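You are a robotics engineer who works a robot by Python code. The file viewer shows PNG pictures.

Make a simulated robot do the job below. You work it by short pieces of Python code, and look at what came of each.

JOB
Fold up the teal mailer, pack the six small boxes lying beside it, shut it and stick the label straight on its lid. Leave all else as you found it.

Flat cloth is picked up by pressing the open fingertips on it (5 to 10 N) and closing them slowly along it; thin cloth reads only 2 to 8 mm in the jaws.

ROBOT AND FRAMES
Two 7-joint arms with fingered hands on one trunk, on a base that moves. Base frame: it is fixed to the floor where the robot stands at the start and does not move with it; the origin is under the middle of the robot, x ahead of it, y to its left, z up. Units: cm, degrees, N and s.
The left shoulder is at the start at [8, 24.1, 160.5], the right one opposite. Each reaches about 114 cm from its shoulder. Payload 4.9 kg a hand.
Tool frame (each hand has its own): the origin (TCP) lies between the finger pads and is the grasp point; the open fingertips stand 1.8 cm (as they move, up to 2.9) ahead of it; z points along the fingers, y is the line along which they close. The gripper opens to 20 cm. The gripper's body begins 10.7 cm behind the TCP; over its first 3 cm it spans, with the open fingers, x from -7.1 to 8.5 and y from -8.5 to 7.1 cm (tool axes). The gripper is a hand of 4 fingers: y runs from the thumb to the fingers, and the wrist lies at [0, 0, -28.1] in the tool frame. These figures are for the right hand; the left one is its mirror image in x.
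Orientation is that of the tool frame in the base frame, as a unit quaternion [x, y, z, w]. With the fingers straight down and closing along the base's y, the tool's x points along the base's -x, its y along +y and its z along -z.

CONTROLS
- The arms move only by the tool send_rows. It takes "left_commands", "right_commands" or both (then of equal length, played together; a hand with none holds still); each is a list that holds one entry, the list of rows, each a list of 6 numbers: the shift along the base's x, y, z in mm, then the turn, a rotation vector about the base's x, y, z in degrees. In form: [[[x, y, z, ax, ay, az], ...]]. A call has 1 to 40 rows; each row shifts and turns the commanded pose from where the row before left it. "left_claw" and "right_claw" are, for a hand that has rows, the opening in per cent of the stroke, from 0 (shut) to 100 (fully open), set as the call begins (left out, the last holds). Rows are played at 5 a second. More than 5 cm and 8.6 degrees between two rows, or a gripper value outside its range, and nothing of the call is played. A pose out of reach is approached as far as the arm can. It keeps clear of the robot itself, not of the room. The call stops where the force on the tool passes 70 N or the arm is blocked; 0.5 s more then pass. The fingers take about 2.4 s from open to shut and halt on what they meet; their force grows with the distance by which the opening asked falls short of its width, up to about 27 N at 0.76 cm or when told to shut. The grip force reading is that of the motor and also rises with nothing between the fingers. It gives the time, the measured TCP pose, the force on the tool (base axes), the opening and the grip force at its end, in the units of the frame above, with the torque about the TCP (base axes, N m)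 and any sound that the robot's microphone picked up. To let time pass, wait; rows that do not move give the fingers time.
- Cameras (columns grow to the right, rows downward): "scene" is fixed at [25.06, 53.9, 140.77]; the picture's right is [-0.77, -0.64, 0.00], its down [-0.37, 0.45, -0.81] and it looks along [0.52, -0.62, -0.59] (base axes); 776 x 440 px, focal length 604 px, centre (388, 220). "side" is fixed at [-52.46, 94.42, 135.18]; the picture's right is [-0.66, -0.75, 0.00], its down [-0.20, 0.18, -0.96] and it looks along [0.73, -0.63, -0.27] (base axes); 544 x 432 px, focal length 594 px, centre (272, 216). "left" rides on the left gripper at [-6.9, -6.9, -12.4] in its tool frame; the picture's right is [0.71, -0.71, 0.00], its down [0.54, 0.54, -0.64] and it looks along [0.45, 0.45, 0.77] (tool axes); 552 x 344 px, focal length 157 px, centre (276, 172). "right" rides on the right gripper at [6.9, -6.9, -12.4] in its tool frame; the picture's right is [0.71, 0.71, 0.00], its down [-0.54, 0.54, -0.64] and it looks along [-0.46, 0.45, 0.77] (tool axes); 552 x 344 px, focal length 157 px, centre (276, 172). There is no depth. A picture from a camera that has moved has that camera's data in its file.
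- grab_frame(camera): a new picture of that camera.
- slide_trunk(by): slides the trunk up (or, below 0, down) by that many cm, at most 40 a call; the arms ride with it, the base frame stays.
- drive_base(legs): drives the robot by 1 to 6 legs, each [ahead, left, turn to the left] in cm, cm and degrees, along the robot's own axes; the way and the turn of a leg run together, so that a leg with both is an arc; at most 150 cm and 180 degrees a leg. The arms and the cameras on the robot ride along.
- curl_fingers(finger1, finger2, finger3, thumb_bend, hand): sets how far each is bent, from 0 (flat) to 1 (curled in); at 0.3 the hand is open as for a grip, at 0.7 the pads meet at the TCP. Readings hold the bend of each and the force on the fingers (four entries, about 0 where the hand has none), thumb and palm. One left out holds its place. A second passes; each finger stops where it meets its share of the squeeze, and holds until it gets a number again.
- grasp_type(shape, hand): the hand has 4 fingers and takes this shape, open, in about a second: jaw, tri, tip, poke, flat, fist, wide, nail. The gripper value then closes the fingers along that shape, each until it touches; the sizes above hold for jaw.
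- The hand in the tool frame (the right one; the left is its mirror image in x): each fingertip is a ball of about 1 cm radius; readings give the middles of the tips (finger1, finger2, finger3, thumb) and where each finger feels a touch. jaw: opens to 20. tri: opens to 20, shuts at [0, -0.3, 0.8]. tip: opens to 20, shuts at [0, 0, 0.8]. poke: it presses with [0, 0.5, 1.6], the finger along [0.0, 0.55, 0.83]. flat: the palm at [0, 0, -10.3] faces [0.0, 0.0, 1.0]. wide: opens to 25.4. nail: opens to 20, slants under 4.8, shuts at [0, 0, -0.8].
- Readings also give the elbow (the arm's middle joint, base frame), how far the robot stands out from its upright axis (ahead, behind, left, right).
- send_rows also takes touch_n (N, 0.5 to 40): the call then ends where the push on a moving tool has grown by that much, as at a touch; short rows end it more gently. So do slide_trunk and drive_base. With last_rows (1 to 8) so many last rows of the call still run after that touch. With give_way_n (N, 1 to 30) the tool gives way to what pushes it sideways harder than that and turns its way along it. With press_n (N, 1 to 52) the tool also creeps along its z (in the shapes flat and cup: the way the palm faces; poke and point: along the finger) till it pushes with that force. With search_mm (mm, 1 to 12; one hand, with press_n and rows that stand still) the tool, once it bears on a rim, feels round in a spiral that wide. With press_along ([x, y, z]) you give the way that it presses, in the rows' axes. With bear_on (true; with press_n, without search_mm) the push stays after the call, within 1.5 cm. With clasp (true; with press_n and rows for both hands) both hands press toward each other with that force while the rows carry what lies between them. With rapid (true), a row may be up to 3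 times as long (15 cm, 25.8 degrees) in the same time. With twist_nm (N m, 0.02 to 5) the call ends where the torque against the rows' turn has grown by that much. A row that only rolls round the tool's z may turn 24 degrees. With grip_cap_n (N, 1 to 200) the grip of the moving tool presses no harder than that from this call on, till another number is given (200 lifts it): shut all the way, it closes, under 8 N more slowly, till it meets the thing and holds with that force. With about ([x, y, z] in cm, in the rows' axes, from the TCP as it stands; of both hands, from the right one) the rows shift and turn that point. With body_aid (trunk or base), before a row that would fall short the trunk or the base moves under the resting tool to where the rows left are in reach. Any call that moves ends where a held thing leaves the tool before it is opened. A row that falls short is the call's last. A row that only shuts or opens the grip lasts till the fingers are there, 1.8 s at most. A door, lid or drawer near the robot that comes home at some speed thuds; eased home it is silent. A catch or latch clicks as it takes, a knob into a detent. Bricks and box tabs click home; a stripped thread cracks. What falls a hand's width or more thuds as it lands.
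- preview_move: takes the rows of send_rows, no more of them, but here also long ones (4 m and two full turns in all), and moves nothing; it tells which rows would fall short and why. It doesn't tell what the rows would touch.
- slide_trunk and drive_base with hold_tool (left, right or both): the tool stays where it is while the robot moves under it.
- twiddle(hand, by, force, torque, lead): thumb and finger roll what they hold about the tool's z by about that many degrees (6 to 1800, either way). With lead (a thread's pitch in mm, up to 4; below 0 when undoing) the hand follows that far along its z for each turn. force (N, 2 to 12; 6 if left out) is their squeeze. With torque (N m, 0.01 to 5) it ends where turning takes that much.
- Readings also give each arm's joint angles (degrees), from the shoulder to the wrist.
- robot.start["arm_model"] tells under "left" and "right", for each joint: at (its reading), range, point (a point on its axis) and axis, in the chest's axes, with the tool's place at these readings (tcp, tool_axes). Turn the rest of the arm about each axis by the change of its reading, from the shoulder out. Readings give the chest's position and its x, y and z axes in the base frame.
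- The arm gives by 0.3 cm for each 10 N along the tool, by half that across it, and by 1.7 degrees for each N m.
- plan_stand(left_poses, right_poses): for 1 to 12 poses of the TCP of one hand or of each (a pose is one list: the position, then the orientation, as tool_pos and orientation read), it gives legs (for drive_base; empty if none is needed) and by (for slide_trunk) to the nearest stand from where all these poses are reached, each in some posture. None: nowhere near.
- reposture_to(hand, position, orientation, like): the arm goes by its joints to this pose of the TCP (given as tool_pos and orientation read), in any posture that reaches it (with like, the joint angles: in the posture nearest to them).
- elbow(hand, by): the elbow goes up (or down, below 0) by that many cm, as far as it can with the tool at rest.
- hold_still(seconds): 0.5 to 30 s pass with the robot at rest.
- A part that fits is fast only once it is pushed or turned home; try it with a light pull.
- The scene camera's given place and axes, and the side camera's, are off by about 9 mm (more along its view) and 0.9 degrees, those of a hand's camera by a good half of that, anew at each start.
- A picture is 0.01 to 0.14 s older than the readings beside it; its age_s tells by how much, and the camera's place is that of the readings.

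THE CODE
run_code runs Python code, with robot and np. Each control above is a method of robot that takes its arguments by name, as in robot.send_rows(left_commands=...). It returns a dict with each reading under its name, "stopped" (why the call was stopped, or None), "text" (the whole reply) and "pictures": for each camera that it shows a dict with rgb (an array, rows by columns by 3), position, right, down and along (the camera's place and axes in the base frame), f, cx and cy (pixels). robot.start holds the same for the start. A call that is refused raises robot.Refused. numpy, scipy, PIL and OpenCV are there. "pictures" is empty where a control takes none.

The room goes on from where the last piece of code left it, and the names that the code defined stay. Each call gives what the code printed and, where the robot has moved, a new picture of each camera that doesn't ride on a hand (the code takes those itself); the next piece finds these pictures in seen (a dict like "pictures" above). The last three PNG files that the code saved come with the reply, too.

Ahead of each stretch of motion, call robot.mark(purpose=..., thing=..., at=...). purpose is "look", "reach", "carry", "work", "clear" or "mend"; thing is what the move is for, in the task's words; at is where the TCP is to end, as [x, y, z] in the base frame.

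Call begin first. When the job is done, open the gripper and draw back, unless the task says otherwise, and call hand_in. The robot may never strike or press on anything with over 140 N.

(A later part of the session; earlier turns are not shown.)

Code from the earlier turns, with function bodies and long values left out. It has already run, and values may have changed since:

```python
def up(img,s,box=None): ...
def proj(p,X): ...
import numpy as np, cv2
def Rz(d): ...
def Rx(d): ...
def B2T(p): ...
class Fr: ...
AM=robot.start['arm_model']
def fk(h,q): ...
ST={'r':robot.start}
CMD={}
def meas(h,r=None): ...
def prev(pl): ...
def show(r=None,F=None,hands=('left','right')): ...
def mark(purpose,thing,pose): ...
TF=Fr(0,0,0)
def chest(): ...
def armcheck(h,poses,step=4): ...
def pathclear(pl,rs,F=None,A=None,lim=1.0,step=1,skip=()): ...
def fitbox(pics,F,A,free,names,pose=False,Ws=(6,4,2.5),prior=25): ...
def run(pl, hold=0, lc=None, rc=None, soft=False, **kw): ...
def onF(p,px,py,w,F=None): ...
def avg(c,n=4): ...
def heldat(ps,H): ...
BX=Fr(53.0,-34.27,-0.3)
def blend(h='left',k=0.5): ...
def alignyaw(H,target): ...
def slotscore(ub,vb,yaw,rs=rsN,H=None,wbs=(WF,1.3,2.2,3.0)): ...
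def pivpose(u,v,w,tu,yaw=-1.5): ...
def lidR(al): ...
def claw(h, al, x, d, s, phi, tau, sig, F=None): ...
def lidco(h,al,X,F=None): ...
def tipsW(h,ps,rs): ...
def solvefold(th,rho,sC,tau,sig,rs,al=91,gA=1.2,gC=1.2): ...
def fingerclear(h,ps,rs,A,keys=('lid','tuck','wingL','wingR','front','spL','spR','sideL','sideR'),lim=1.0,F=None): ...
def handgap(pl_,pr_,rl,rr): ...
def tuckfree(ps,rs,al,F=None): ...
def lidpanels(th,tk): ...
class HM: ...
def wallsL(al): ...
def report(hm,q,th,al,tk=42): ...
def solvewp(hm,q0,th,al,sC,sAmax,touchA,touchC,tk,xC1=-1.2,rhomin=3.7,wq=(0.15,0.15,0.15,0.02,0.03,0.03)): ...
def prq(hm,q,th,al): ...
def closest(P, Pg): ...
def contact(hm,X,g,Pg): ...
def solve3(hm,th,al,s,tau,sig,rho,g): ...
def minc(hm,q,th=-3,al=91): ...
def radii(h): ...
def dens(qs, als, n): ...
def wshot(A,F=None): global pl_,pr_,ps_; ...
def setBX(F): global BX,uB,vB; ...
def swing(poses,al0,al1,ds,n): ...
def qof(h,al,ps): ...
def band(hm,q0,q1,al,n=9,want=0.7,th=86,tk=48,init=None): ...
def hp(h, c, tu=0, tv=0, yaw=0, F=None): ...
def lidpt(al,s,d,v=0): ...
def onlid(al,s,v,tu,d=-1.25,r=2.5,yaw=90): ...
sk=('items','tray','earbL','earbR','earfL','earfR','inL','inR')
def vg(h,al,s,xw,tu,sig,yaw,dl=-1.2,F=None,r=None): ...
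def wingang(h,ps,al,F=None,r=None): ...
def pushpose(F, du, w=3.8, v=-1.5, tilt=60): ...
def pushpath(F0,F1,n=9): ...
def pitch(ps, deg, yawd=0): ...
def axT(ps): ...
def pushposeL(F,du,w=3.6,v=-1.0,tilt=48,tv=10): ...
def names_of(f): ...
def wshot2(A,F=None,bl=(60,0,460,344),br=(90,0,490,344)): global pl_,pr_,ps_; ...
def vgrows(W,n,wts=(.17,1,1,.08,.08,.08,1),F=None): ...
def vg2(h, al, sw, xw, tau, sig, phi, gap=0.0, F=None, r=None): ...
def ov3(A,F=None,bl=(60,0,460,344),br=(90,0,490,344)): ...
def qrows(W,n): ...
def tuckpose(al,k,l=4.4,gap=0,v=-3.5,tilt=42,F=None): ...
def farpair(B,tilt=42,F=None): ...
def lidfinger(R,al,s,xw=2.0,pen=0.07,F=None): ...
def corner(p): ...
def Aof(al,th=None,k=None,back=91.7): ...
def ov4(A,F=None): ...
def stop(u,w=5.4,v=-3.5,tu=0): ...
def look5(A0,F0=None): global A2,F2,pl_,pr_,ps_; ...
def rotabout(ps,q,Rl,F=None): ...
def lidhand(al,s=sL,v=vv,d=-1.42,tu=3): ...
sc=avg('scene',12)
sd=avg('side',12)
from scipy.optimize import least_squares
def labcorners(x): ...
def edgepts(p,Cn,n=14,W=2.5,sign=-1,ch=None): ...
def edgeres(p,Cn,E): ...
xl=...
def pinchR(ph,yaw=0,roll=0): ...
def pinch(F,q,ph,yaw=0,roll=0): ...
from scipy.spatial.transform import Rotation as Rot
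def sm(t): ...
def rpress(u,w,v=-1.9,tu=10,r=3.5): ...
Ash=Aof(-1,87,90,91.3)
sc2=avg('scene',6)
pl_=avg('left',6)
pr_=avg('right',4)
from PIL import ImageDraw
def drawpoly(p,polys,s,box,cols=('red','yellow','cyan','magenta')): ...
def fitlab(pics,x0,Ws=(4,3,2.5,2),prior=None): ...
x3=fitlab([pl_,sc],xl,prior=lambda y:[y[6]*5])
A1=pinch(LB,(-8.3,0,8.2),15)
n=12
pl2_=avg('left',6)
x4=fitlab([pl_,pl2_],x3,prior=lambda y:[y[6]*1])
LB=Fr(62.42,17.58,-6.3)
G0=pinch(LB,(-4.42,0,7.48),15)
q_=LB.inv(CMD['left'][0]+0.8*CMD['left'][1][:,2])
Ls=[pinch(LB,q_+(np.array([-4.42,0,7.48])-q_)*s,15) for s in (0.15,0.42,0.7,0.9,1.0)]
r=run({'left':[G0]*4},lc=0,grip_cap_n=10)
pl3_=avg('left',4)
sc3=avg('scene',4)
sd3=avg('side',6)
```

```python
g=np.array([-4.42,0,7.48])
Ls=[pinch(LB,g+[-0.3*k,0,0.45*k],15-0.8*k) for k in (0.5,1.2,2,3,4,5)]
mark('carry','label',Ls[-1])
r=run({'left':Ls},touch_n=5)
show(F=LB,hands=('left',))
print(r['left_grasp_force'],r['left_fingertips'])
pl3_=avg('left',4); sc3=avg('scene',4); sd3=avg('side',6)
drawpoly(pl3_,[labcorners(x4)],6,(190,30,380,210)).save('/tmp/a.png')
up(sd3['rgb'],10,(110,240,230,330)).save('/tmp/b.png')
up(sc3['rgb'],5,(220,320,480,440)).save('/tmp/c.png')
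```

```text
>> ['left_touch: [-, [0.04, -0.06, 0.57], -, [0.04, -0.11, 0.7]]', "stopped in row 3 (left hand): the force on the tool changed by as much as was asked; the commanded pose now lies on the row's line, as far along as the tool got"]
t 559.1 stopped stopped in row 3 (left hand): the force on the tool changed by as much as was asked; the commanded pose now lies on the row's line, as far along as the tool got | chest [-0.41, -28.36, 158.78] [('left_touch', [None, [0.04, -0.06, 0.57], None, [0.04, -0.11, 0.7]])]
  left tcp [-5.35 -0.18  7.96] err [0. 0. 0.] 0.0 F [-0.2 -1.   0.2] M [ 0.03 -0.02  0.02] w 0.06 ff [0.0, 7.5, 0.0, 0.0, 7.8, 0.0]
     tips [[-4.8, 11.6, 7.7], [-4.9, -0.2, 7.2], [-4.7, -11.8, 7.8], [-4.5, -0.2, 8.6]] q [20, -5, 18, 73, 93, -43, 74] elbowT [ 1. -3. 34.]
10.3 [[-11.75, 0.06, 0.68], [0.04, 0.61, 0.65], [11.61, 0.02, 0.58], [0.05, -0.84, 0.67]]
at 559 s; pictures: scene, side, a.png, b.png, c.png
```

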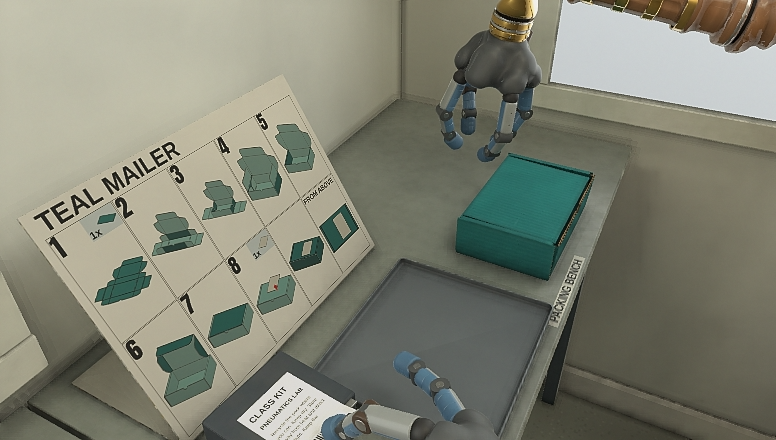

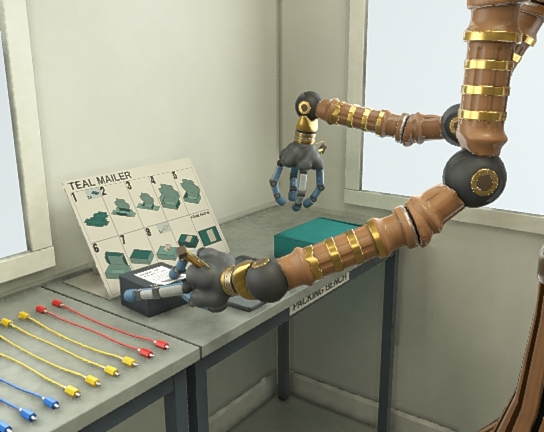

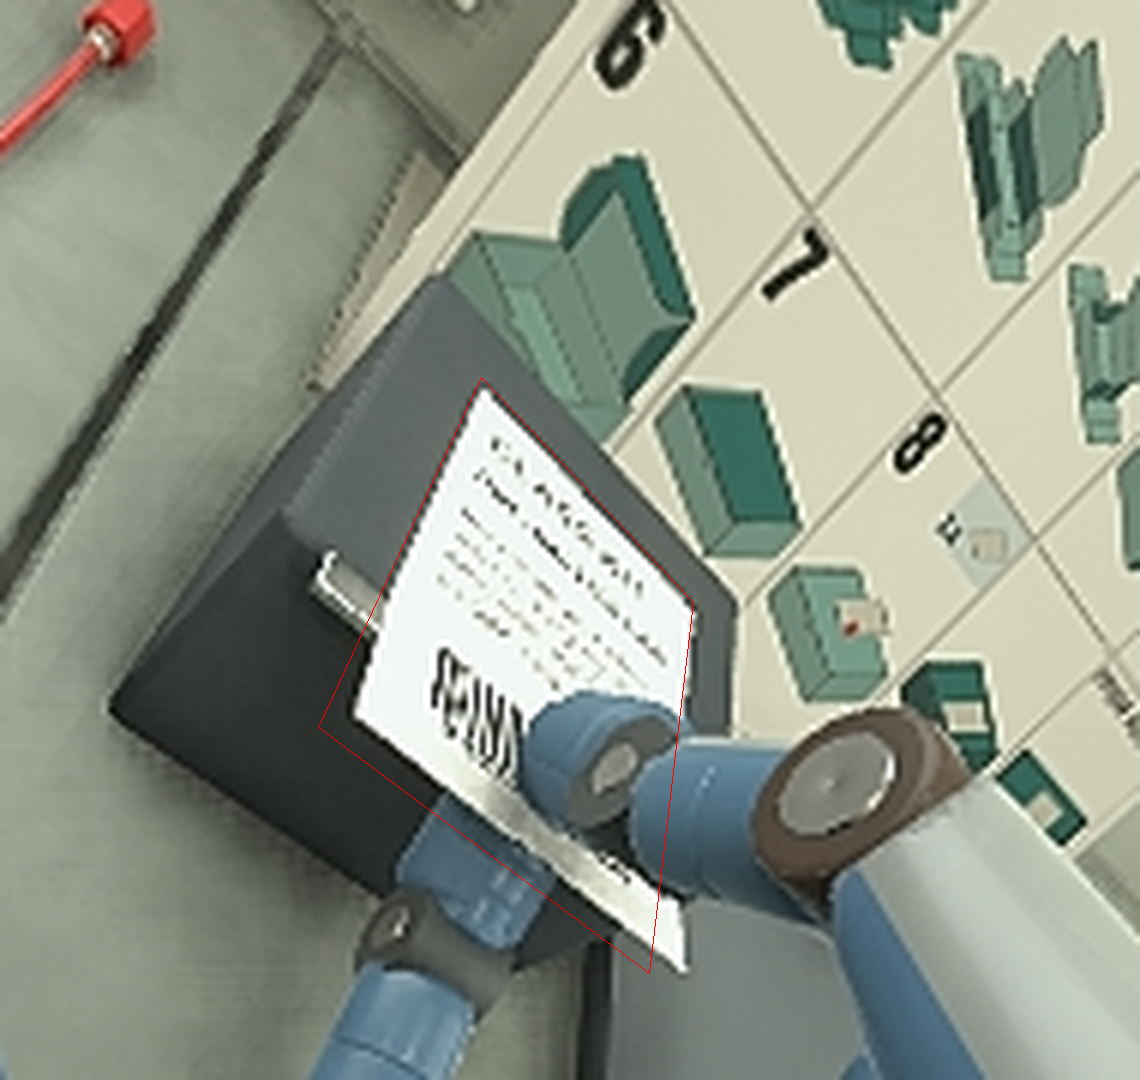

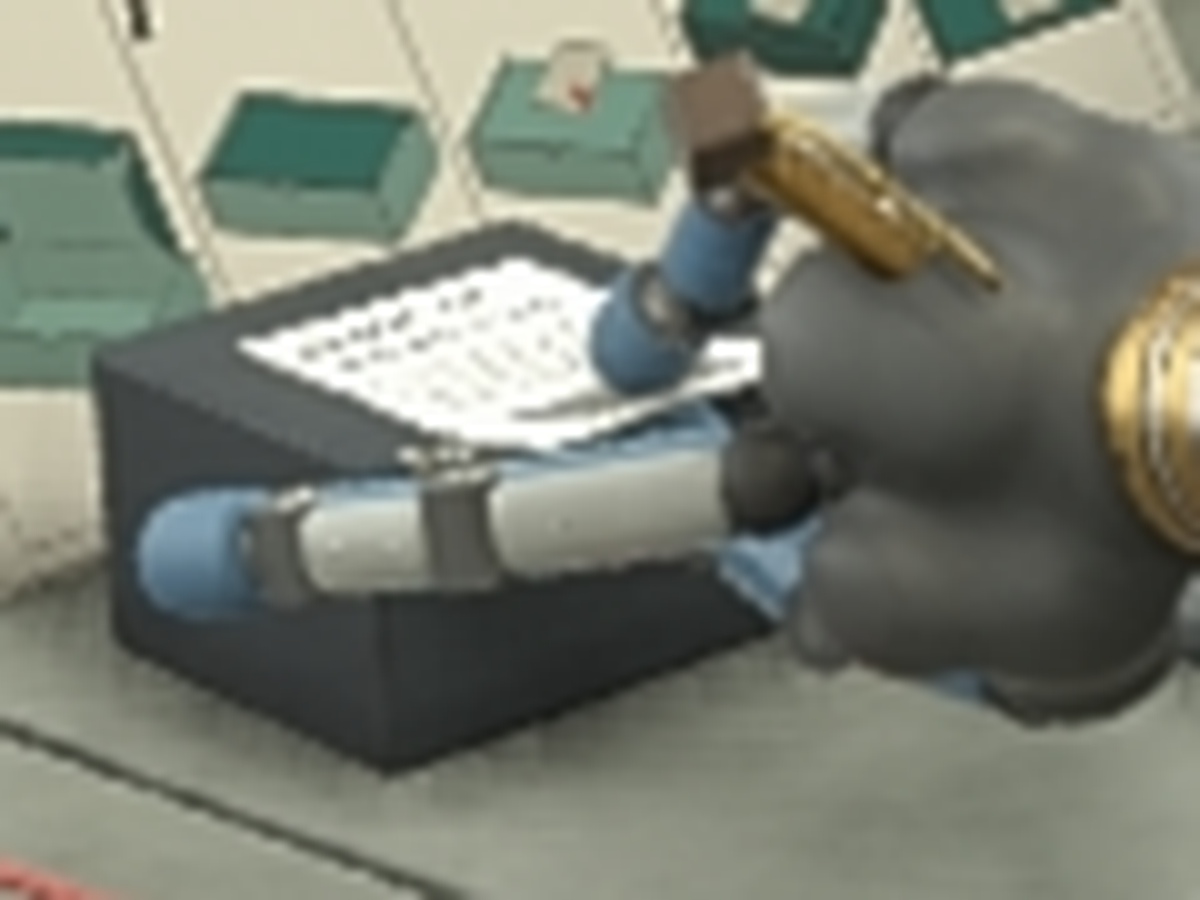

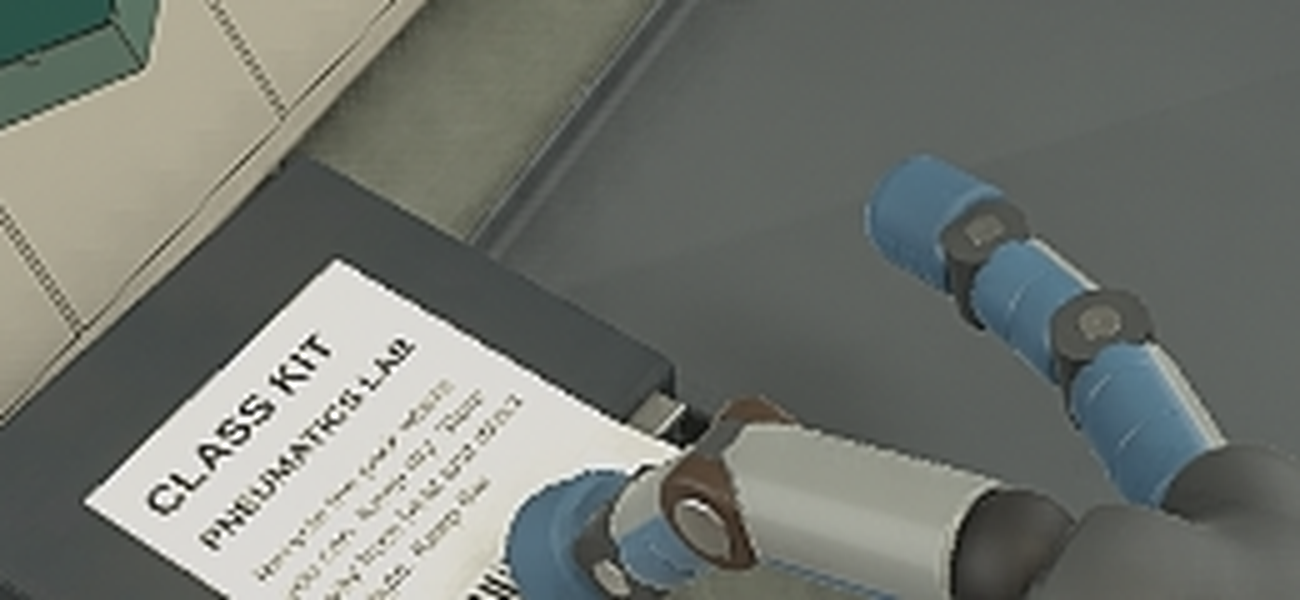

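```python
g=LB.inv(CMD['left'][0]+0.8*CMD['left'][1][:,2]); print(g)
Ls=[pinch(LB,g+[-du_,-dv_,dw_],ph_) for du_,dv_,dw_,ph_ in ((0.2,0,0.5,13.5),(0.6,0,1.5,12.5),(1.2,0,2.9,11.5),(1.9,0.1,4.5,10.5),(2.6,0.4,6.1,10),(3.2,0.8,7.5,10),(3.6,1.2,8.4,10),(3.7,1.4,8.7,10))]
mark('carry','label',Ls[-1])
r=run({'left':Ls})
show(F=LB,hands=('left',))
print(r['left_grasp_force'],r['left_fingertips'])
pl3_=avg('left',4); sc3=avg('scene',4); sd3=avg('side',6)
up(pl3_['rgb'],6,(180,30,380,210)).save('/tmp/a.png')
up(sd3['rgb'],10,(120,210,250,310)).save('/tmp/b.png')
up(sc3['rgb'],5,(220,280,480,440)).save('/tmp/c.png')
```

```text
[-4.57084594 -0.18024915  7.76047922]
  >> ['left_touch: [-, [0.04, -0.12, 0.53], -, [0.02, -0.11, 0.68]]']
t 561.1 stopped None | chest [-0.46, -28.39, 158.78] [('left_touch', [None, [0.04, -0.12, 0.53], None, [0.02, -0.11, 0.68]])]
  left tcp [-9.13 -1.47 16.53] err [-0.07  0.11 -0.07] 0.2 F [-0.7  0.5 -0.4] M [-0.01  0.02 -0.01] w 0.06 ff [0.0, 7.2, 0.0, 0.0, 7.5, 0.0]
     tips [[-8.5, 10.3, 16.4], [-8.6, -1.5, 15.8], [-8.6, -13.1, 16.4], [-8.3, -1.5, 17.2]] q [20, -13, 18, 90, 93, -44, 82] elbowT [-5. -5. 34.]
9.7 [[-11.75, 0.06, 0.68], [0.04, 0.61, 0.65], [11.61, 0.02, 0.58], [0.05, -0.84, 0.67]]
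at 561 s; pictures: scene, side, a.png, b.png, c.png
```

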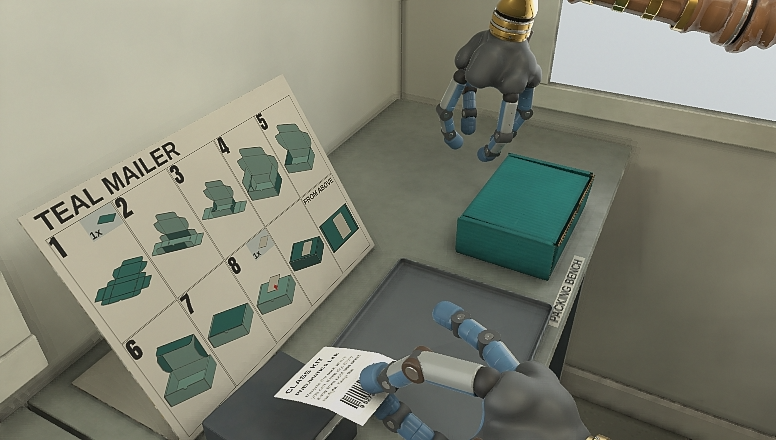

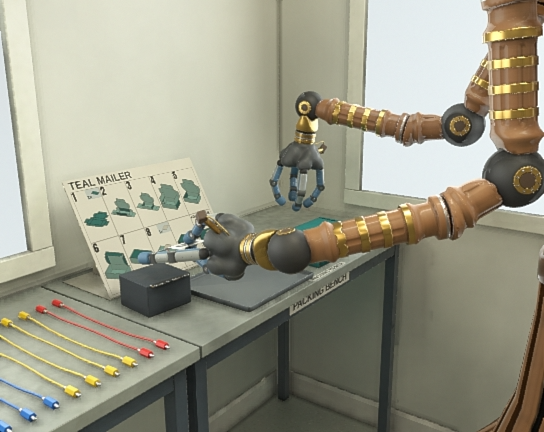

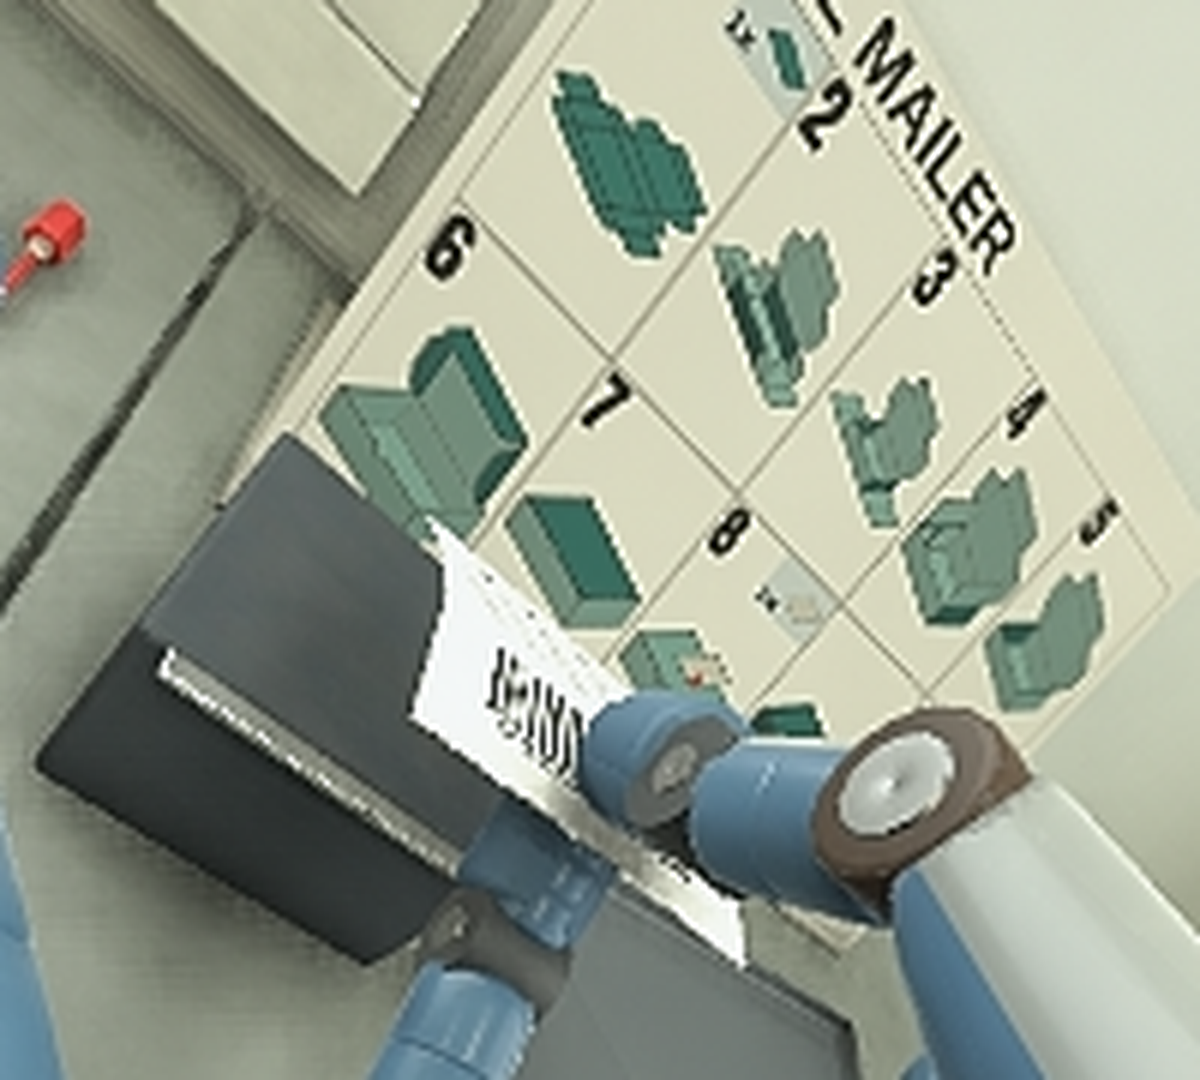

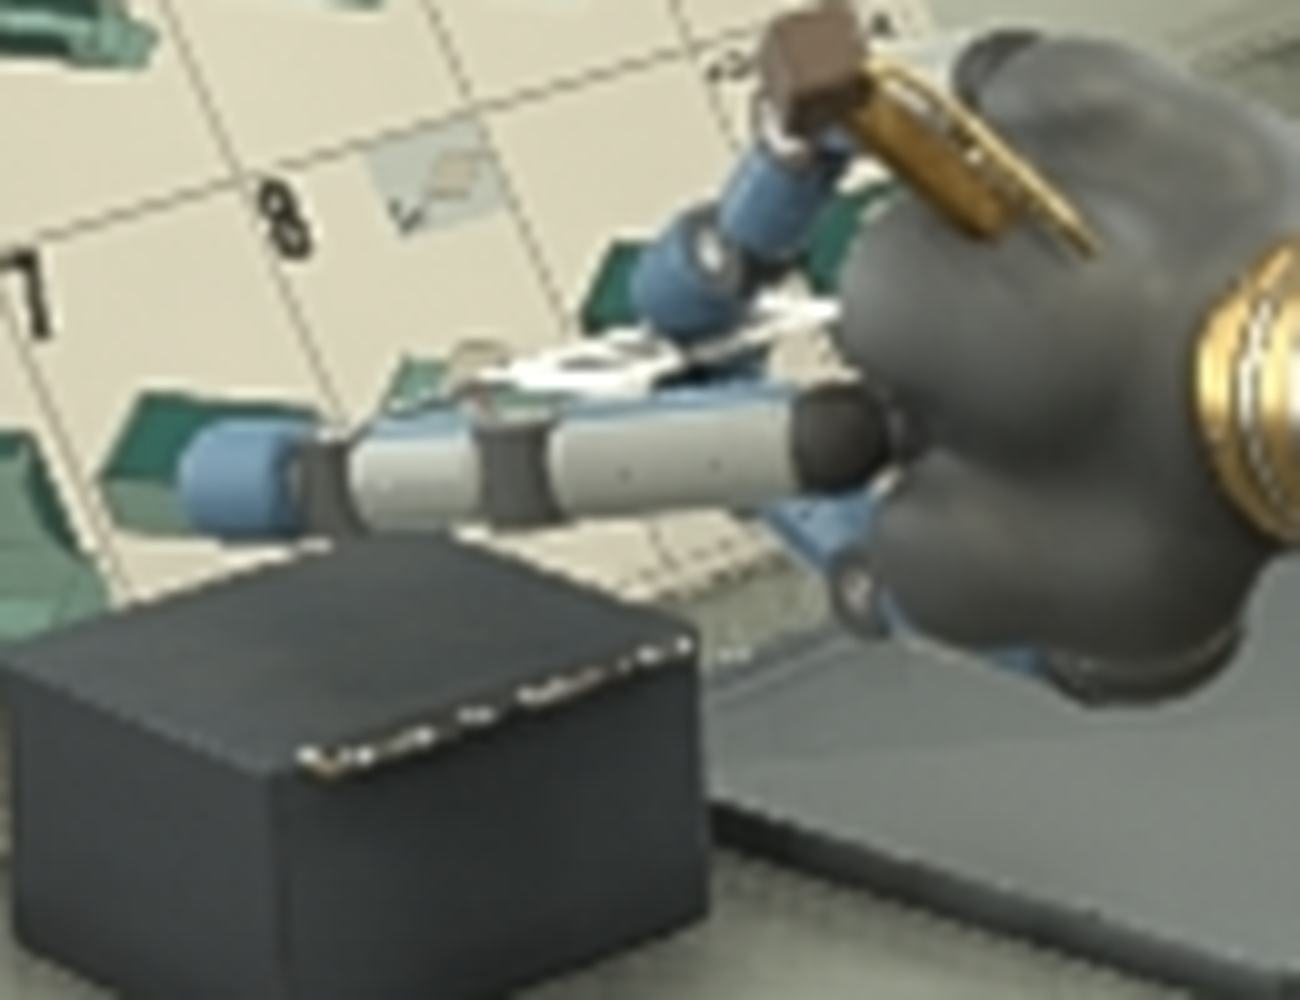

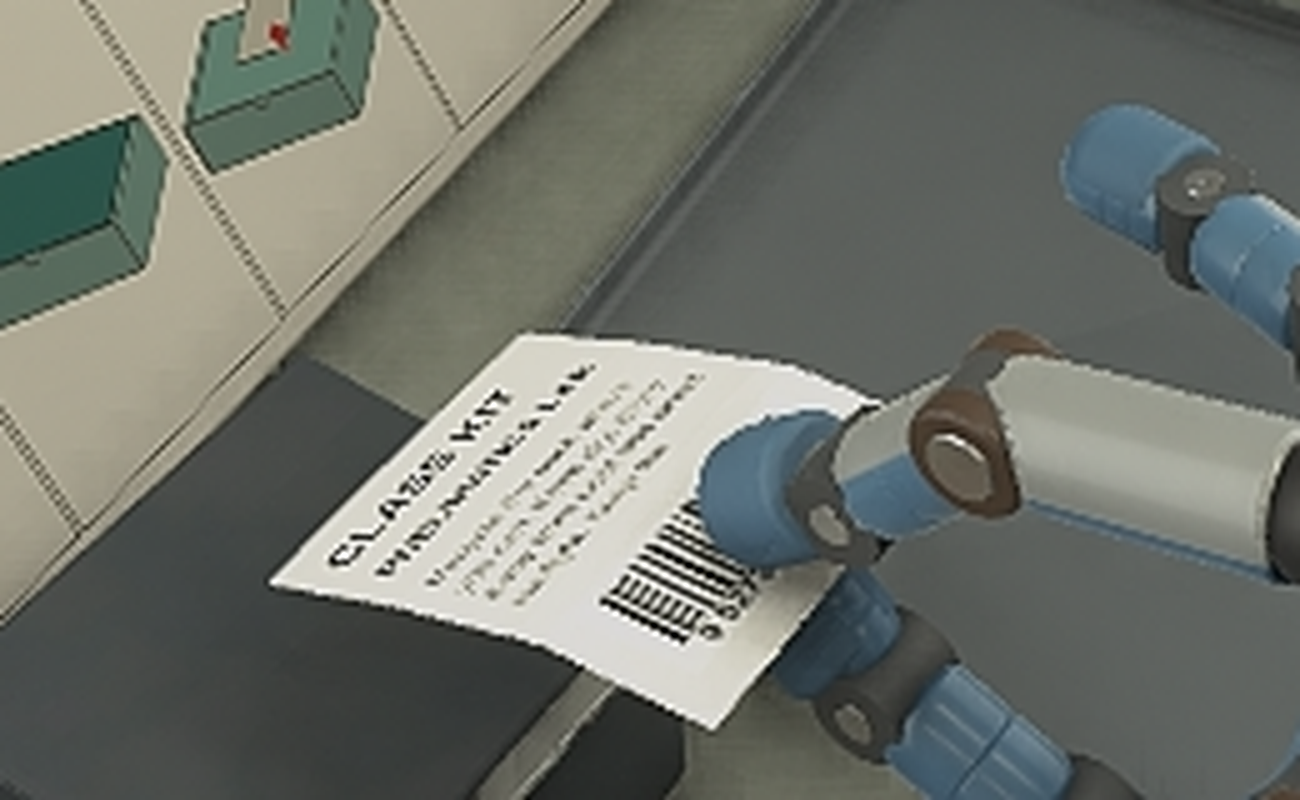

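```python
LLn,LWd=11.43,7.62
def chainpts(x,F,nseg=3):
    # front edge centre (u,v,w), yaw, roll, pitches (down) of the strips
    Rl=Rz(x[3])@Rx(x[4]); c=np.zeros(3); cs=[c]
    for k in range(nseg):
        c=c+LLn/nseg*np.array([np.cos(np.radians(x[5+k])),0,-np.sin(np.radians(x[5+k]))]); cs.append(c)
    Lf=[F.p(np.array(x[:3])+Rl@(c+[0,LWd/2,0])) for c in cs]; Rg=[F.p(np.array(x[:3])+Rl@(c-[0,LWd/2,0])) for c in cs]
    return np.array(Lf),np.array(Rg)
def fitchain(obs,x0,F,prior=None):
    def f(x):
        Lf,Rg=chainpts(x,F); o=[]
        for p,side,k,xy,wt in obs: o+=list(wt*(proj(p,(Lf if side=='L' else Rg)[k])-xy))
        return np.r_[o,prior(x) if prior else []]
    so=least_squares(f,x0); print(so.x.round(2),np.round(so.fun,1)); return so.x
S5=lambda x,y:np.array([220+x/5,280+y/5]); L6=lambda x,y:np.array([180+x/6,30+y/6])
obs=[(sc3,'L',3,S5(267,583),1),(sc3,'R',3,S5(521,333),1),(sc3,'L',0,S5(714,730),1),(sc3,'L',1,S5(545,645),0.4),(sc3,'R',1,S5(790,366),0.4),
     (pl3_,'L',0,L6(410,715),1),(pl3_,'R',0,L6(745,968),1),(pl3_,'L',1,L6(443,575),0.4),(pl3_,'L',3,L6(427,515),1)]
xc=fitchain(obs,[-9.5,-1.5,16.7,0,0,10,30,35],LB)
Lf,Rg=chainpts(xc,LB)
drawpoly(sc3,[np.r_[Lf,Rg[::-1]]],8,(260,330,410,440)).save('/tmp/a.png')
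drawpoly(pl3_,[np.r_[Lf,Rg[::-1]]],10,(230,100,330,200)).save('/tmp/b.png')
p_,R_=meas('left'); print(((Lf-p_)@R_).round(2),((Rg-p_)@R_).round(2))
```

```text
[-9.96 -1.45 16.91  0.19  0.09  7.36  8.45 41.15] [-0.1  0.4  0.1 -0.1 -0.5 -0.3 -0.9 -0.2 -0.3 -0.2 -0.4  0.1  0.6  1.
  0.1  0.9  0.  -0.5]
[[-3.83 -0.22 -0.9 ]
 [-3.85 -0.4   2.91]
 [-3.86 -0.5   6.71]
 [-3.87  1.47  9.97]] [[ 3.79 -0.24 -0.87]
 [ 3.77 -0.41  2.94]
 [ 3.76 -0.51  6.75]
 [ 3.74  1.46 10.01]]
at 561 s; pictures: a.png, b.png
```

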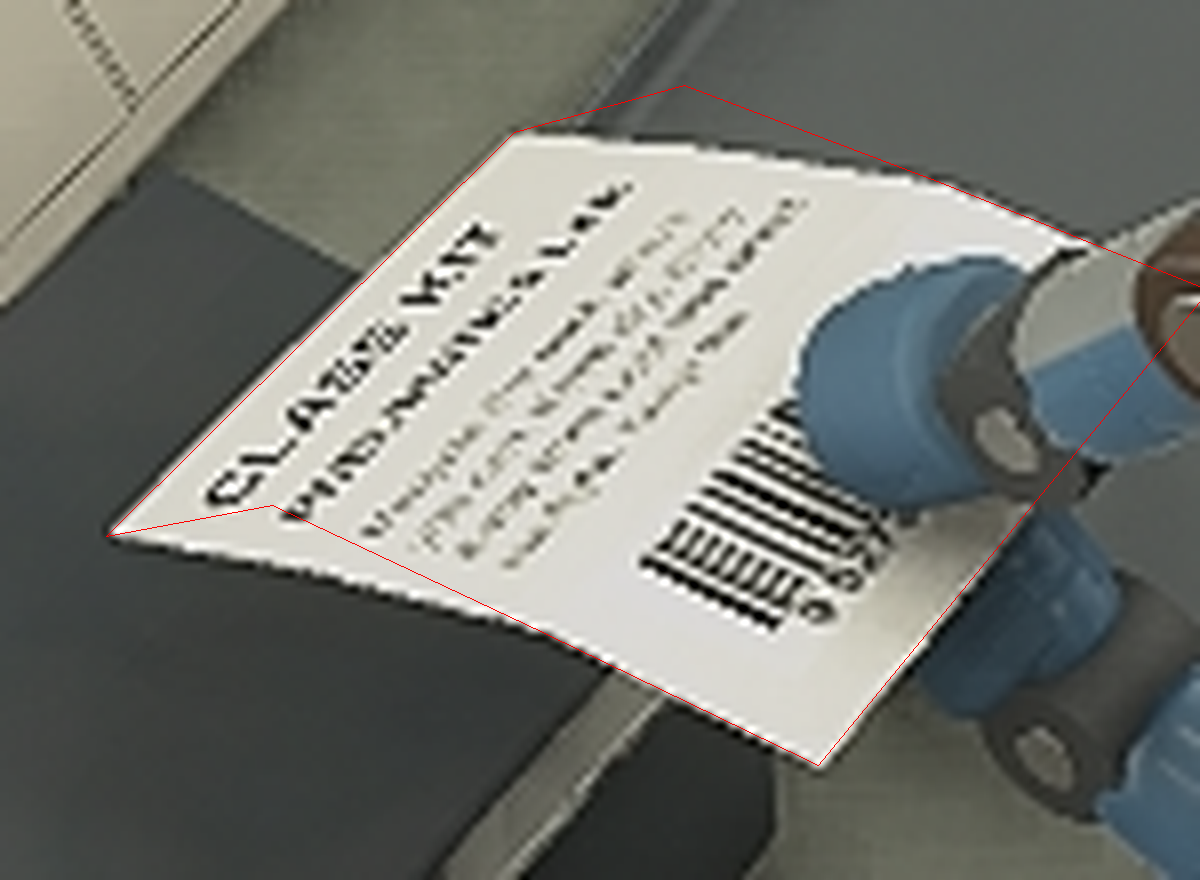

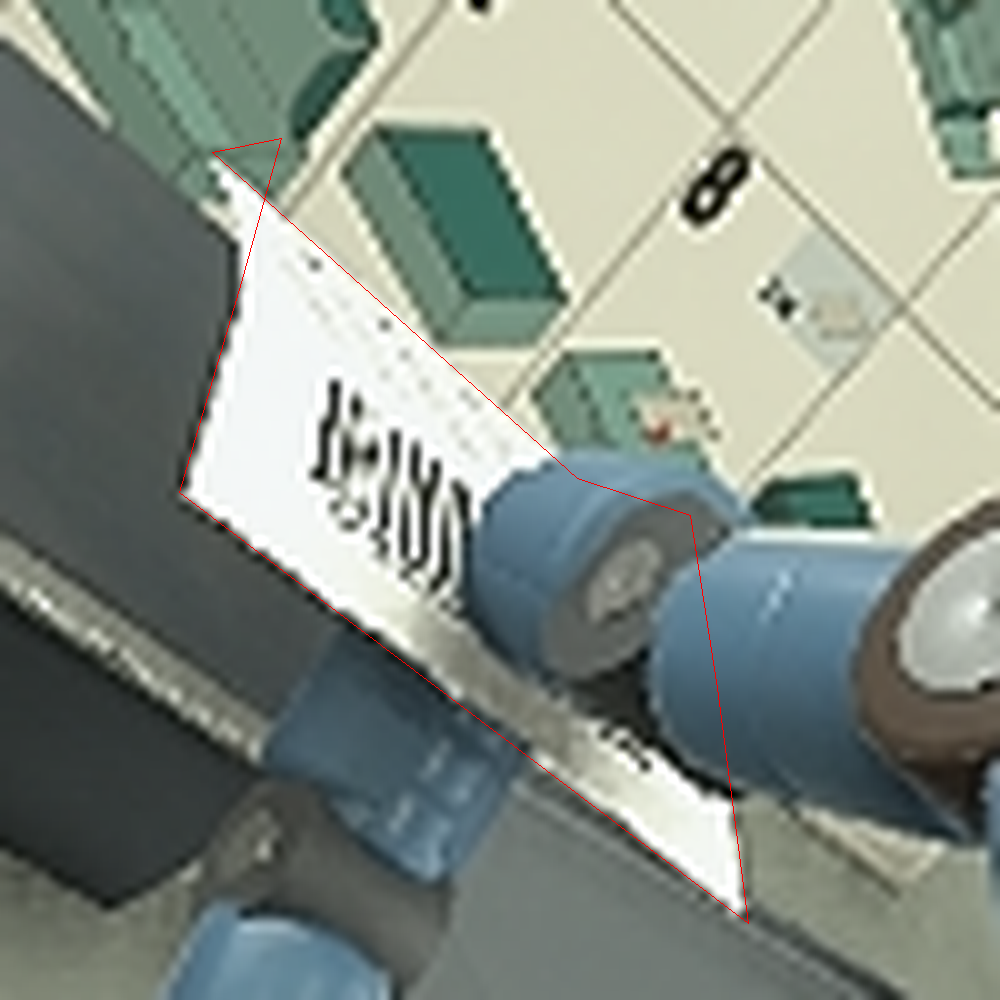

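```python
xc=fitchain(obs,[-9.5,-1.5,16.7,0,0,8,22,27],LB,prior=lambda x:[(x[7]-x[6]-4)*1.0])
Lf,Rg=chainpts(xc,LB); print((((Lf+Rg)/2-p_)@R_).round(2))
F2,A2=fitbox([pr_,sc2],BX,Aof(-1,87,90,91.2)|{'front':87},['back','front'],['front','sideL','sideR','spR','spL','back'],pose=True,Ws=(5,3,2))
F3,A3=fitbox([sc2],BX,Aof(-1,87,90,91.2)|{'front':87},[],['front','sideL','sideR','spR','spL','back'],pose=True,Ws=(5,3,2))
print('right cam: hinge',[onF(pr_,x/2.5,y/2.5,6.72,BX).round(2) for x,y in ((808,138),(762,400))],'lid edge',[onF(pr_,x/2.5,y/2.5,6.45,BX).round(2) for x,y in ((1232,141),(1031,418))])
HOV=pinch(BX,(-2.5,-1.89,13.7),25)
qa=TF.inv(CMD['left'][0]+0.8*CMD['left'][1][:,2]); qb=TF.inv(HOV[0]+0.8*HOV[1][:,2]); print(qa,qb)
n=24; Ls=[]
for t in np.linspace(0,1,n+1)[1:]:
    s=0.25*t+0.75*sm(t)
    q=qa+(qb-qa)*[s,s,s**4]+np.array([-3.0,0,2.0])*np.sin(np.pi*s)
    Ls.append(pinch(TF,q,10+15*s+19*np.sin(np.pi*s),-6.3+(BX.h+6.3)*s))
print(np.round([np.linalg.norm(b[0]-a[0]) for a,b in zip([CMD['left']]+Ls,Ls)],1))
armcheck('left',Ls,step=2)
print(prev({'left':Ls}))
pathclear({'left':Ls},{'left':[11.7,1,11.7,1],'right':[3.5]*4},BX,Ash,lim=3,skip=sk)
```

```text
[-10.03  -1.42  16.97  -0.34  -0.19   6.78  23.97  27.98] [-0.7  0.3 -0.1  0.1 -0.4 -0.1 -0.8 -0.4  0.  -0.4 -0.6 -0.1  1.   1.4
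  0.3  0.8 -0.   0.1  0. ]
[[-5.000e-02 -2.800e-01 -9.600e-01]
 [-3.000e-02 -4.900e-01  2.840e+00]
 [-1.000e-02  4.300e-01  6.540e+00]
 [ 2.000e-02  1.610e+00  1.016e+01]]
fit {'back': (89.6, 0.8), 'front': (88.0, 0.6), 'a': (54.5, 0.1), 'b': (-36.0, 0.0), 'h': (-0.7, 0.2)} 132 0.72
fit {'a': (54.6, 0.0), 'b': (-35.6, 0.1), 'h': (-0.5, 0.3)} 72 0.53
right cam: hinge [array([  6.91, -10.05,   6.72]), array([7.17, 2.39, 6.72])] lid edge [array([ -7.31, -10.15,   6.45]), array([-7.24,  1.98,  6.45])]
[54.02569451 16.91688962 16.46047922] [ 52.01751514 -37.91745012  13.7       ]
[0.8 1.2 1.6 1.9 2.2 2.4 2.7 2.8 3.  3.1 3.1 3.1 3.1 3.1 3.1 3.  2.8 2.7
 2.5 2.2 1.9 1.6 1.2 0.8]
l [53. 16. 17.] [ 23. -14.  14.  92.  90. -43.  85.] 0.0 elbow [-6. -5. 34.] wrist [26. 19. 22.]
l [53. 14. 17.] [ 25. -17.   9.  97.  81. -40.  93.] 0.0 elbow [-7. -7. 35.] wrist [26. 16. 24.]
l [52. 10. 18.] [ 27. -21.   3. 105.  66. -38. 107.] 0.0 elbow [-9. -9. 35.] wrist [25. 12. 27.]
l [51.  5. 18.] [ 28. -24.  -4. 112.  47. -37. 124.] 0.0 elbow [-12. -11.  36.] wrist [26.  7. 30.]
l [50. -1. 19.] [ 25. -27.  -9. 117.  26. -38. 144.] 0.0 elbow [-13. -11.  37.] wrist [26.  1. 33.]
l [50. -7. 19.] [ 17. -27. -13. 119.   6. -39. 165.] 0.0 elbow [-15.  -9.  37.] wrist [27. -6. 35.]
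l [ 49. -14.  19.] [ 25. -29. -27. 118.  -6. -40. 172.] 0.0 elbow [-14. -13.  38.] wrist [ 27. -12.  36.]
l [ 49. -20.  18.] [ 37. -33. -40. 115. -14. -35. 172.] 0.0 elbow [-14. -19.  40.] wrist [ 27. -19.  35.]
l [ 50. -25.  17.] [ 46. -38. -48. 109. -21. -27. 172.] 0.0 elbow [-14. -24.  42.] wrist [ 27. -25.  33.]
l [ 50. -30.  16.] [ 53. -42. -52. 102. -26. -17. 172.] 0.0 elbow [-13. -28.  44.] wrist [ 26. -30.  31.]
l [ 51. -34.  15.] [ 59. -46. -54.  95. -31.  -7. 172.] 0.0 elbow [-11. -31.  46.] wrist [ 26. -34.  28.]
l [ 51. -37.  14.] [ 63. -48. -54.  90. -30.   0. 168.] 0.0 elbow [-10. -33.  47.] wrist [ 26. -37.  26.]
l [ 51. -38.  14.] [ 64. -48. -55.  88. -16.   2. 154.] 0.0 elbow [ -9. -34.  47.] wrist [ 26. -38.  26.]
preview 24 rows: every row is in reach
left fingertips at the last pose, as now bent (base frame): [[56.3, -14.7, 93.9], [58.3, -26.2, 93.2], [60.7, -37.5, 93.8], [59.0, -26.1, 94.6]]
None
at 561 s; pictures: scene, side
```

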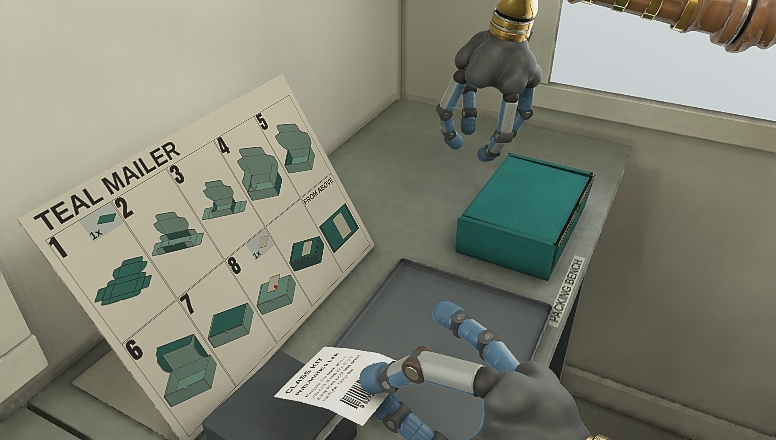

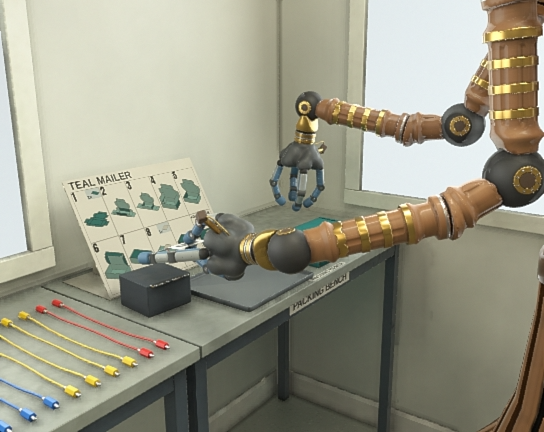

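```python
def ik2(h,p,R,c,hd,q0,wq=0.05):
    Rc=Rz(hd); pc=Rc.T@(np.array(p)-c); Rl=Rc.T@R; lo,hi=np.array(AM[h]['range']).T; q0=np.array(q0,float)
    def f(q):
        pp,RR,pts=fk(h,q)
        return np.r_[3*(pp-pc),90*Rot.from_matrix(RR@Rl.T).as_rotvec(),wq*(q-q0)]
    s=least_squares(f,np.clip(q0,lo+1,hi-1),bounds=(lo,hi)); return s.x,np.linalg.norm(s.fun[:6])/3,fk(h,s.x)[2]@Rc.T+c
def simarm(h,poses,step=3,wq=0.02):
    q=ST['r'][h+'_joint angles']; c,hd=chest()
    for i,(p,R) in enumerate(poses):
        q,e,pts=ik2(h,p,R,c,hd,q,wq)
        if i%step==0 or i==len(poses)-1: print(B2T(p).round(0),q.round(0),round(e,2),'elbow',B2T(pts[3]).round(0),'wrist',B2T(pts[5]).round(0))
def carry(phm,n=24):
    Ls=[]
    for t in np.linspace(0,1,n+1)[1:]:
        s=0.25*t+0.75*sm(t)
        q=qa+(qb-qa)*[s,s,s**5]
        ph=np.interp(s,[0,0.45,1],[10,phm,25])
        Ls.append(pinch(TF,q,ph,-6.3+(BX.h+6.3)*s))
    return Ls
for phm in (10,14,18):
    print('pitch',phm); simarm('left',carry(phm))
print(AM['left']['range'])
Ls=carry(13)
armcheck('left',Ls,step=3)
print(robot.preview_move(left_commands=[rows_of('left',Ls)])['text']) if 'rows_of' in globals() else prev({'left':Ls})
```

```text
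pitch 10
[53. 16. 17.] [ 19. -14.  17.  91.  93. -42.  82.] 0.0 elbow [-6. -5. 34.] wrist [26. 19. 21.]
[53. 12. 17.] [ 19. -17.  11.  94.  94. -36.  81.] 0.0 elbow [-8. -6. 35.] wrist [26. 14. 21.]
[53.  5. 17.] [ 19. -22.   3.  97.  97. -26.  78.] 0.0 elbow [-11.  -7.  36.] wrist [25.  7. 21.]
[52. -4. 17.] [ 22. -25. -10.  99. 103. -17.  68.] 0.0 elbow [-13. -10.  37.] wrist [25. -2. 21.]
[ 52. -14.  16.] [ 24. -28. -23. 100. 104.  -5.  64.] 0.0 elbow [-14. -12.  37.] wrist [ 25. -12.  23.]
[ 52. -23.  16.] [ 23. -27. -35.  99. 105.  11.  62.] 0.0 elbow [-13. -12.  37.] wrist [ 25. -22.  25.]
[ 52. -30.  15.] [ 28. -24. -49.  95. 104.  23.  64.] 0.0 elbow [-11. -14.  37.] wrist [ 25. -30.  26.]
[ 51. -36.  14.] [ 34. -21. -63.  90. 103.  31.  66.] 0.0 elbow [ -8. -14.  36.] wrist [ 26. -35.  26.]
[ 51. -38.  14.] [ 38. -20. -68.  88. 103.  34.  67.] 0.0 elbow [ -7. -15.  36.] wrist [ 26. -38.  26.]
pitch 14
[53. 16. 17.] [ 19. -14.  17.  91.  92. -42.  83.] 0.0 elbow [-6. -5. 34.] wrist [26. 19. 22.]
[53. 12. 17.] [ 18. -18.  12.  95.  92. -35.  84.] 0.0 elbow [-8. -6. 35.] wrist [26. 14. 22.]
[53.  5. 17.] [ 17. -22.   3.  99.  91. -25.  85.] 0.0 elbow [-11.  -7.  36.] wrist [25.  7. 22.]
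[52. -4. 17.] [ 16. -25.  -7. 102.  84. -13.  89.] 0.0 elbow [-14.  -8.  37.] wrist [25. -2. 23.]
[ 52. -14.  17.] [ 34. -30. -27. 103.  63. -10. 100.] 0.01 elbow [-14. -16.  38.] wrist [ 25. -12.  24.]
[ 52. -23.  16.] [ 50. -38. -42. 101.  52.  -9. 100.] 0.0 elbow [-13. -24.  42.] wrist [ 25. -22.  26.]
[ 52. -30.  15.] [ 57. -43. -49.  96.  47.  -4.  97.] 0.0 elbow [-12. -29.  44.] wrist [ 26. -30.  26.]
[ 51. -36.  14.] [ 61. -46. -54.  90.  45.   1.  95.] 0.0 elbow [-10. -32.  46.] wrist [ 26. -35.  26.]
[ 51. -38.  14.] [ 62. -46. -56.  88.  45.   3.  95.] 0.0 elbow [-10. -32.  46.] wrist [ 26. -38.  26.]
pitch 18
[53. 16. 17.] [ 19. -14.  17.  91.  92. -42.  83.] 0.0 elbow [-6. -5. 34.] wrist [26. 19. 22.]
[53. 12. 17.] [ 18. -18.  12.  95.  90. -35.  86.] 0.0 elbow [-8. -6. 35.] wrist [26. 14. 22.]
[53.  5. 17.] [ 16. -22.   4. 100.  83. -25.  93.] 0.0 elbow [-11.  -7.  36.] wrist [26.  7. 23.]
[52. -4. 17.] [ 22. -26. -11. 104.  63. -17. 108.] 0.01 elbow [-13. -10.  37.] wrist [26. -2. 25.]
[ 52. -14.  17.] [ 39. -32. -30. 105.  46. -15. 115.] 0.0 elbow [-13. -18.  39.] wrist [ 26. -12.  26.]
[ 52. -23.  16.] [ 51. -39. -42. 102.  37. -11. 114.] 0.0 elbow [-13. -25.  42.] wrist [ 26. -22.  26.]
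[ 52. -30.  15.] [ 58. -44. -50.  96.  33.  -5. 111.] 0.0 elbow [-11. -30.  45.] wrist [ 26. -30.  27.]
[ 51. -36.  14.] [ 62. -46. -54.  90.  31.   0. 109.] 0.0 elbow [-10. -32.  46.] wrist [ 26. -36.  26.]
[ 51. -38.  14.] [ 63. -47. -56.  88.  30.   2. 109.] 0.0 elbow [-10. -33.  47.] wrist [ 26. -38.  26.]
[[-107.0, 107.0], [-66.0, 124.0], [-147.0, 147.0], [2.0, 147.0], [-164.0, 164.0], [-115.0, 115.0], [-172.0, 172.0]]
l [53. 16. 17.] [ 23. -14.  14.  91.  92. -43.  83.] 0.0 elbow [-5. -5. 34.] wrist [26. 19. 22.]
l [53. 12. 17.] [ 25. -17.   7.  94.  91. -37.  83.] 0.0 elbow [-8. -7. 35.] wrist [26. 14. 22.]
l [53.  5. 17.] [ 23. -22.  -0.  99.  90. -28.  83.] 0.0 elbow [-11.  -9.  36.] wrist [25.  7. 22.]
l [52. -4. 17.] [ 15. -25.  -7. 101.  91. -13.  83.] 0.0 elbow [-14.  -8.  37.] wrist [25. -2. 23.]
l [ 52. -14.  17.] [ 28. -29. -25. 102.  64.  -7. 102.] 0.0 elbow [-14. -14.  38.] wrist [ 25. -12.  24.]
l [ 52. -23.  16.] [ 45. -35. -41. 100.  37.  -6. 118.] 0.0 elbow [-13. -22.  40.] wrist [ 25. -22.  25.]
l [ 52. -30.  15.] [ 55. -42. -50.  96.  20.  -3. 126.] 0.0 elbow [-12. -28.  44.] wrist [ 26. -30.  26.]
l [ 51. -36.  14.] [ 61. -46. -54.  90.  21.   1. 119.] 0.0 elbow [-10. -32.  46.] wrist [ 26. -35.  26.]
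l [ 51. -38.  14.] [ 62. -46. -56.  88.  42.   3.  97.] 0.0 elbow [-10. -32.  46.] wrist [ 26. -38.  26.]
preview 24 rows: every row is in reach
left fingertips at the last pose, as now bent (base frame): [[56.2, -14.7, 93.8], [58.3, -26.2, 93.2], [60.7, -37.6, 93.7], [58.9, -26.1, 94.5]]
at 561 s; pictures: scene, side
```

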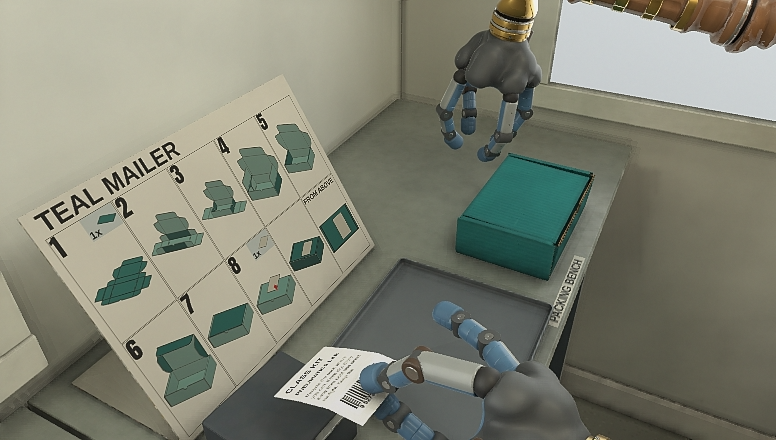

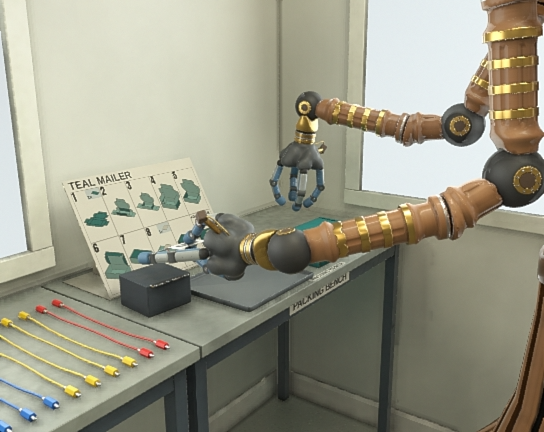

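```python
BXn=Fr(54.55,-35.95,-0.7); setBX(BXn)
HOV=pinch(BX,(-2.6,-1.89,14.4),25); qb=TF.inv(HOV[0]+0.8*HOV[1][:,2])
n=24; Ls=[]
for t in np.linspace(0,1,n+1)[1:]:
    s=0.25*t+0.75*sm(t)
    q=qa+(qb-qa)*[s,s,s**5]
    ph=10+15*sm(np.clip((s-0.5)/0.5,0,1))
    Ls.append(pinch(TF,q,ph,-6.3+(BX.h+6.3)*s))
simarm('left',Ls,step=4)
pv_=prev({'left':Ls})
mark('carry','label',HOV)
r=run({'left':Ls})
show(F=BX)
pl4=avg('left',4); sc4=avg('scene',6); sd4=avg('side',6); pr4=avg('right',4)
up(pl4['rgb'],6,(170,30,380,210)).save('/tmp/a.png')
up(pr4['rgb'],4,(240,20,540,260)).save('/tmp/b.png')
up(sc4['rgb'],7,(440,110,630,290)).save('/tmp/c.png')
```

```text
[53. 16. 17.] [ 19. -14.  17.  91.  93. -42.  82.] 0.0 elbow [-6. -5. 34.] wrist [26. 19. 21.]
[53. 10. 17.] [ 19. -19.   9.  95.  95. -33.  80.] 0.0 elbow [-9. -6. 35.] wrist [25. 12. 21.]
[53. -1. 17.] [ 20. -24.  -5.  99. 101. -20.  72.] 0.0 elbow [-12.  -9.  36.] wrist [25.  1. 21.]
[ 52. -14.  16.] [ 35. -30. -27.  99. 110. -13.  53.] 0.0 elbow [-13. -16.  38.] wrist [ 25. -12.  22.]
[ 52. -25.  16.] [ 37. -31. -43.  98. 110.   6.  50.] 0.0 elbow [-14. -18.  39.] wrist [ 25. -24.  25.]
[ 51. -34.  15.] [ 46. -33. -58.  93. 104.  16.  52.] 0.0 elbow [-12. -22.  40.] wrist [ 26. -34.  27.]
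[ 51. -38.  15.] [ 50. -34. -64.  89.  95.  19.  60.] 0.0 elbow [-11. -24.  41.] wrist [ 26. -37.  27.]
preview 24 rows: left hand would fall short: row 21, 22, 23, 24 (row 21: the arm would meet the other arm; short by 1.8 cm and 1.0 degrees; another posture of the arm reaches the last pose; with body_aid the robot looks for a place from which the rows are in reach)
left fingertips at the last pose, as now bent (base frame): [[56.1, -14.6, 94.5], [58.2, -26.1, 93.9], [60.6, -37.5, 94.5], [58.8, -26.0, 95.3]]
  >> ['left_touch: [-, [0.01, -0.1, 0.68], -, [0.0, -0.19, 0.67]]', 'left hand out of reach, approached as far as the arm can: row 21 (row 21: the arm would meet the other arm; short by 1.8 cm and 1.0 degrees)']
t 568.6 stopped None | chest [-0.33, -28.76, 158.76] [('left_touch', [None, [0.01, -0.1, 0.68], None, [0.0, -0.19, 0.67]])]
  left tcp [-3.32  3.48 15.66] err [0.   5.37 0.92] 1.9 F [ 0.1  0.3 -1.3] M [-0.03  0.04  0.01] w 0.06 ff [0.0, 6.3, 0.0, 0.0, 7.2, 0.0]
     tips [[-2.5, 15.2, 15.4], [-3.0, 3.4, 14.8], [-3.0, -8.1, 15.4], [-2.4, 3.4, 16.2]] q [77, -61, -40, 96, 72, -26, 49] elbowT [ -4. -41.  54.]
  right tcp [10.24 -2.21 13.63] err [-0.05 -0.17 -0.09] 0.4 F [-0.5 -0.7  0. ] M [ 0.01 -0.03 -0.03] w 5.06 ff [0.1, 0.1, 0.1, 0.1, 0.1, 0.0]
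     tips [[8.0, -4.6, 12.4], [8.0, 0.2, 12.4], [12.8, 0.2, 13.2], [12.8, -4.7, 13.2]] q [-20, 19, 9, 82, -5, -90, -123] elbowT [ 19. -46.  38.]
at 569 s; pictures: scene, side, a.png, b.png, c.png
```

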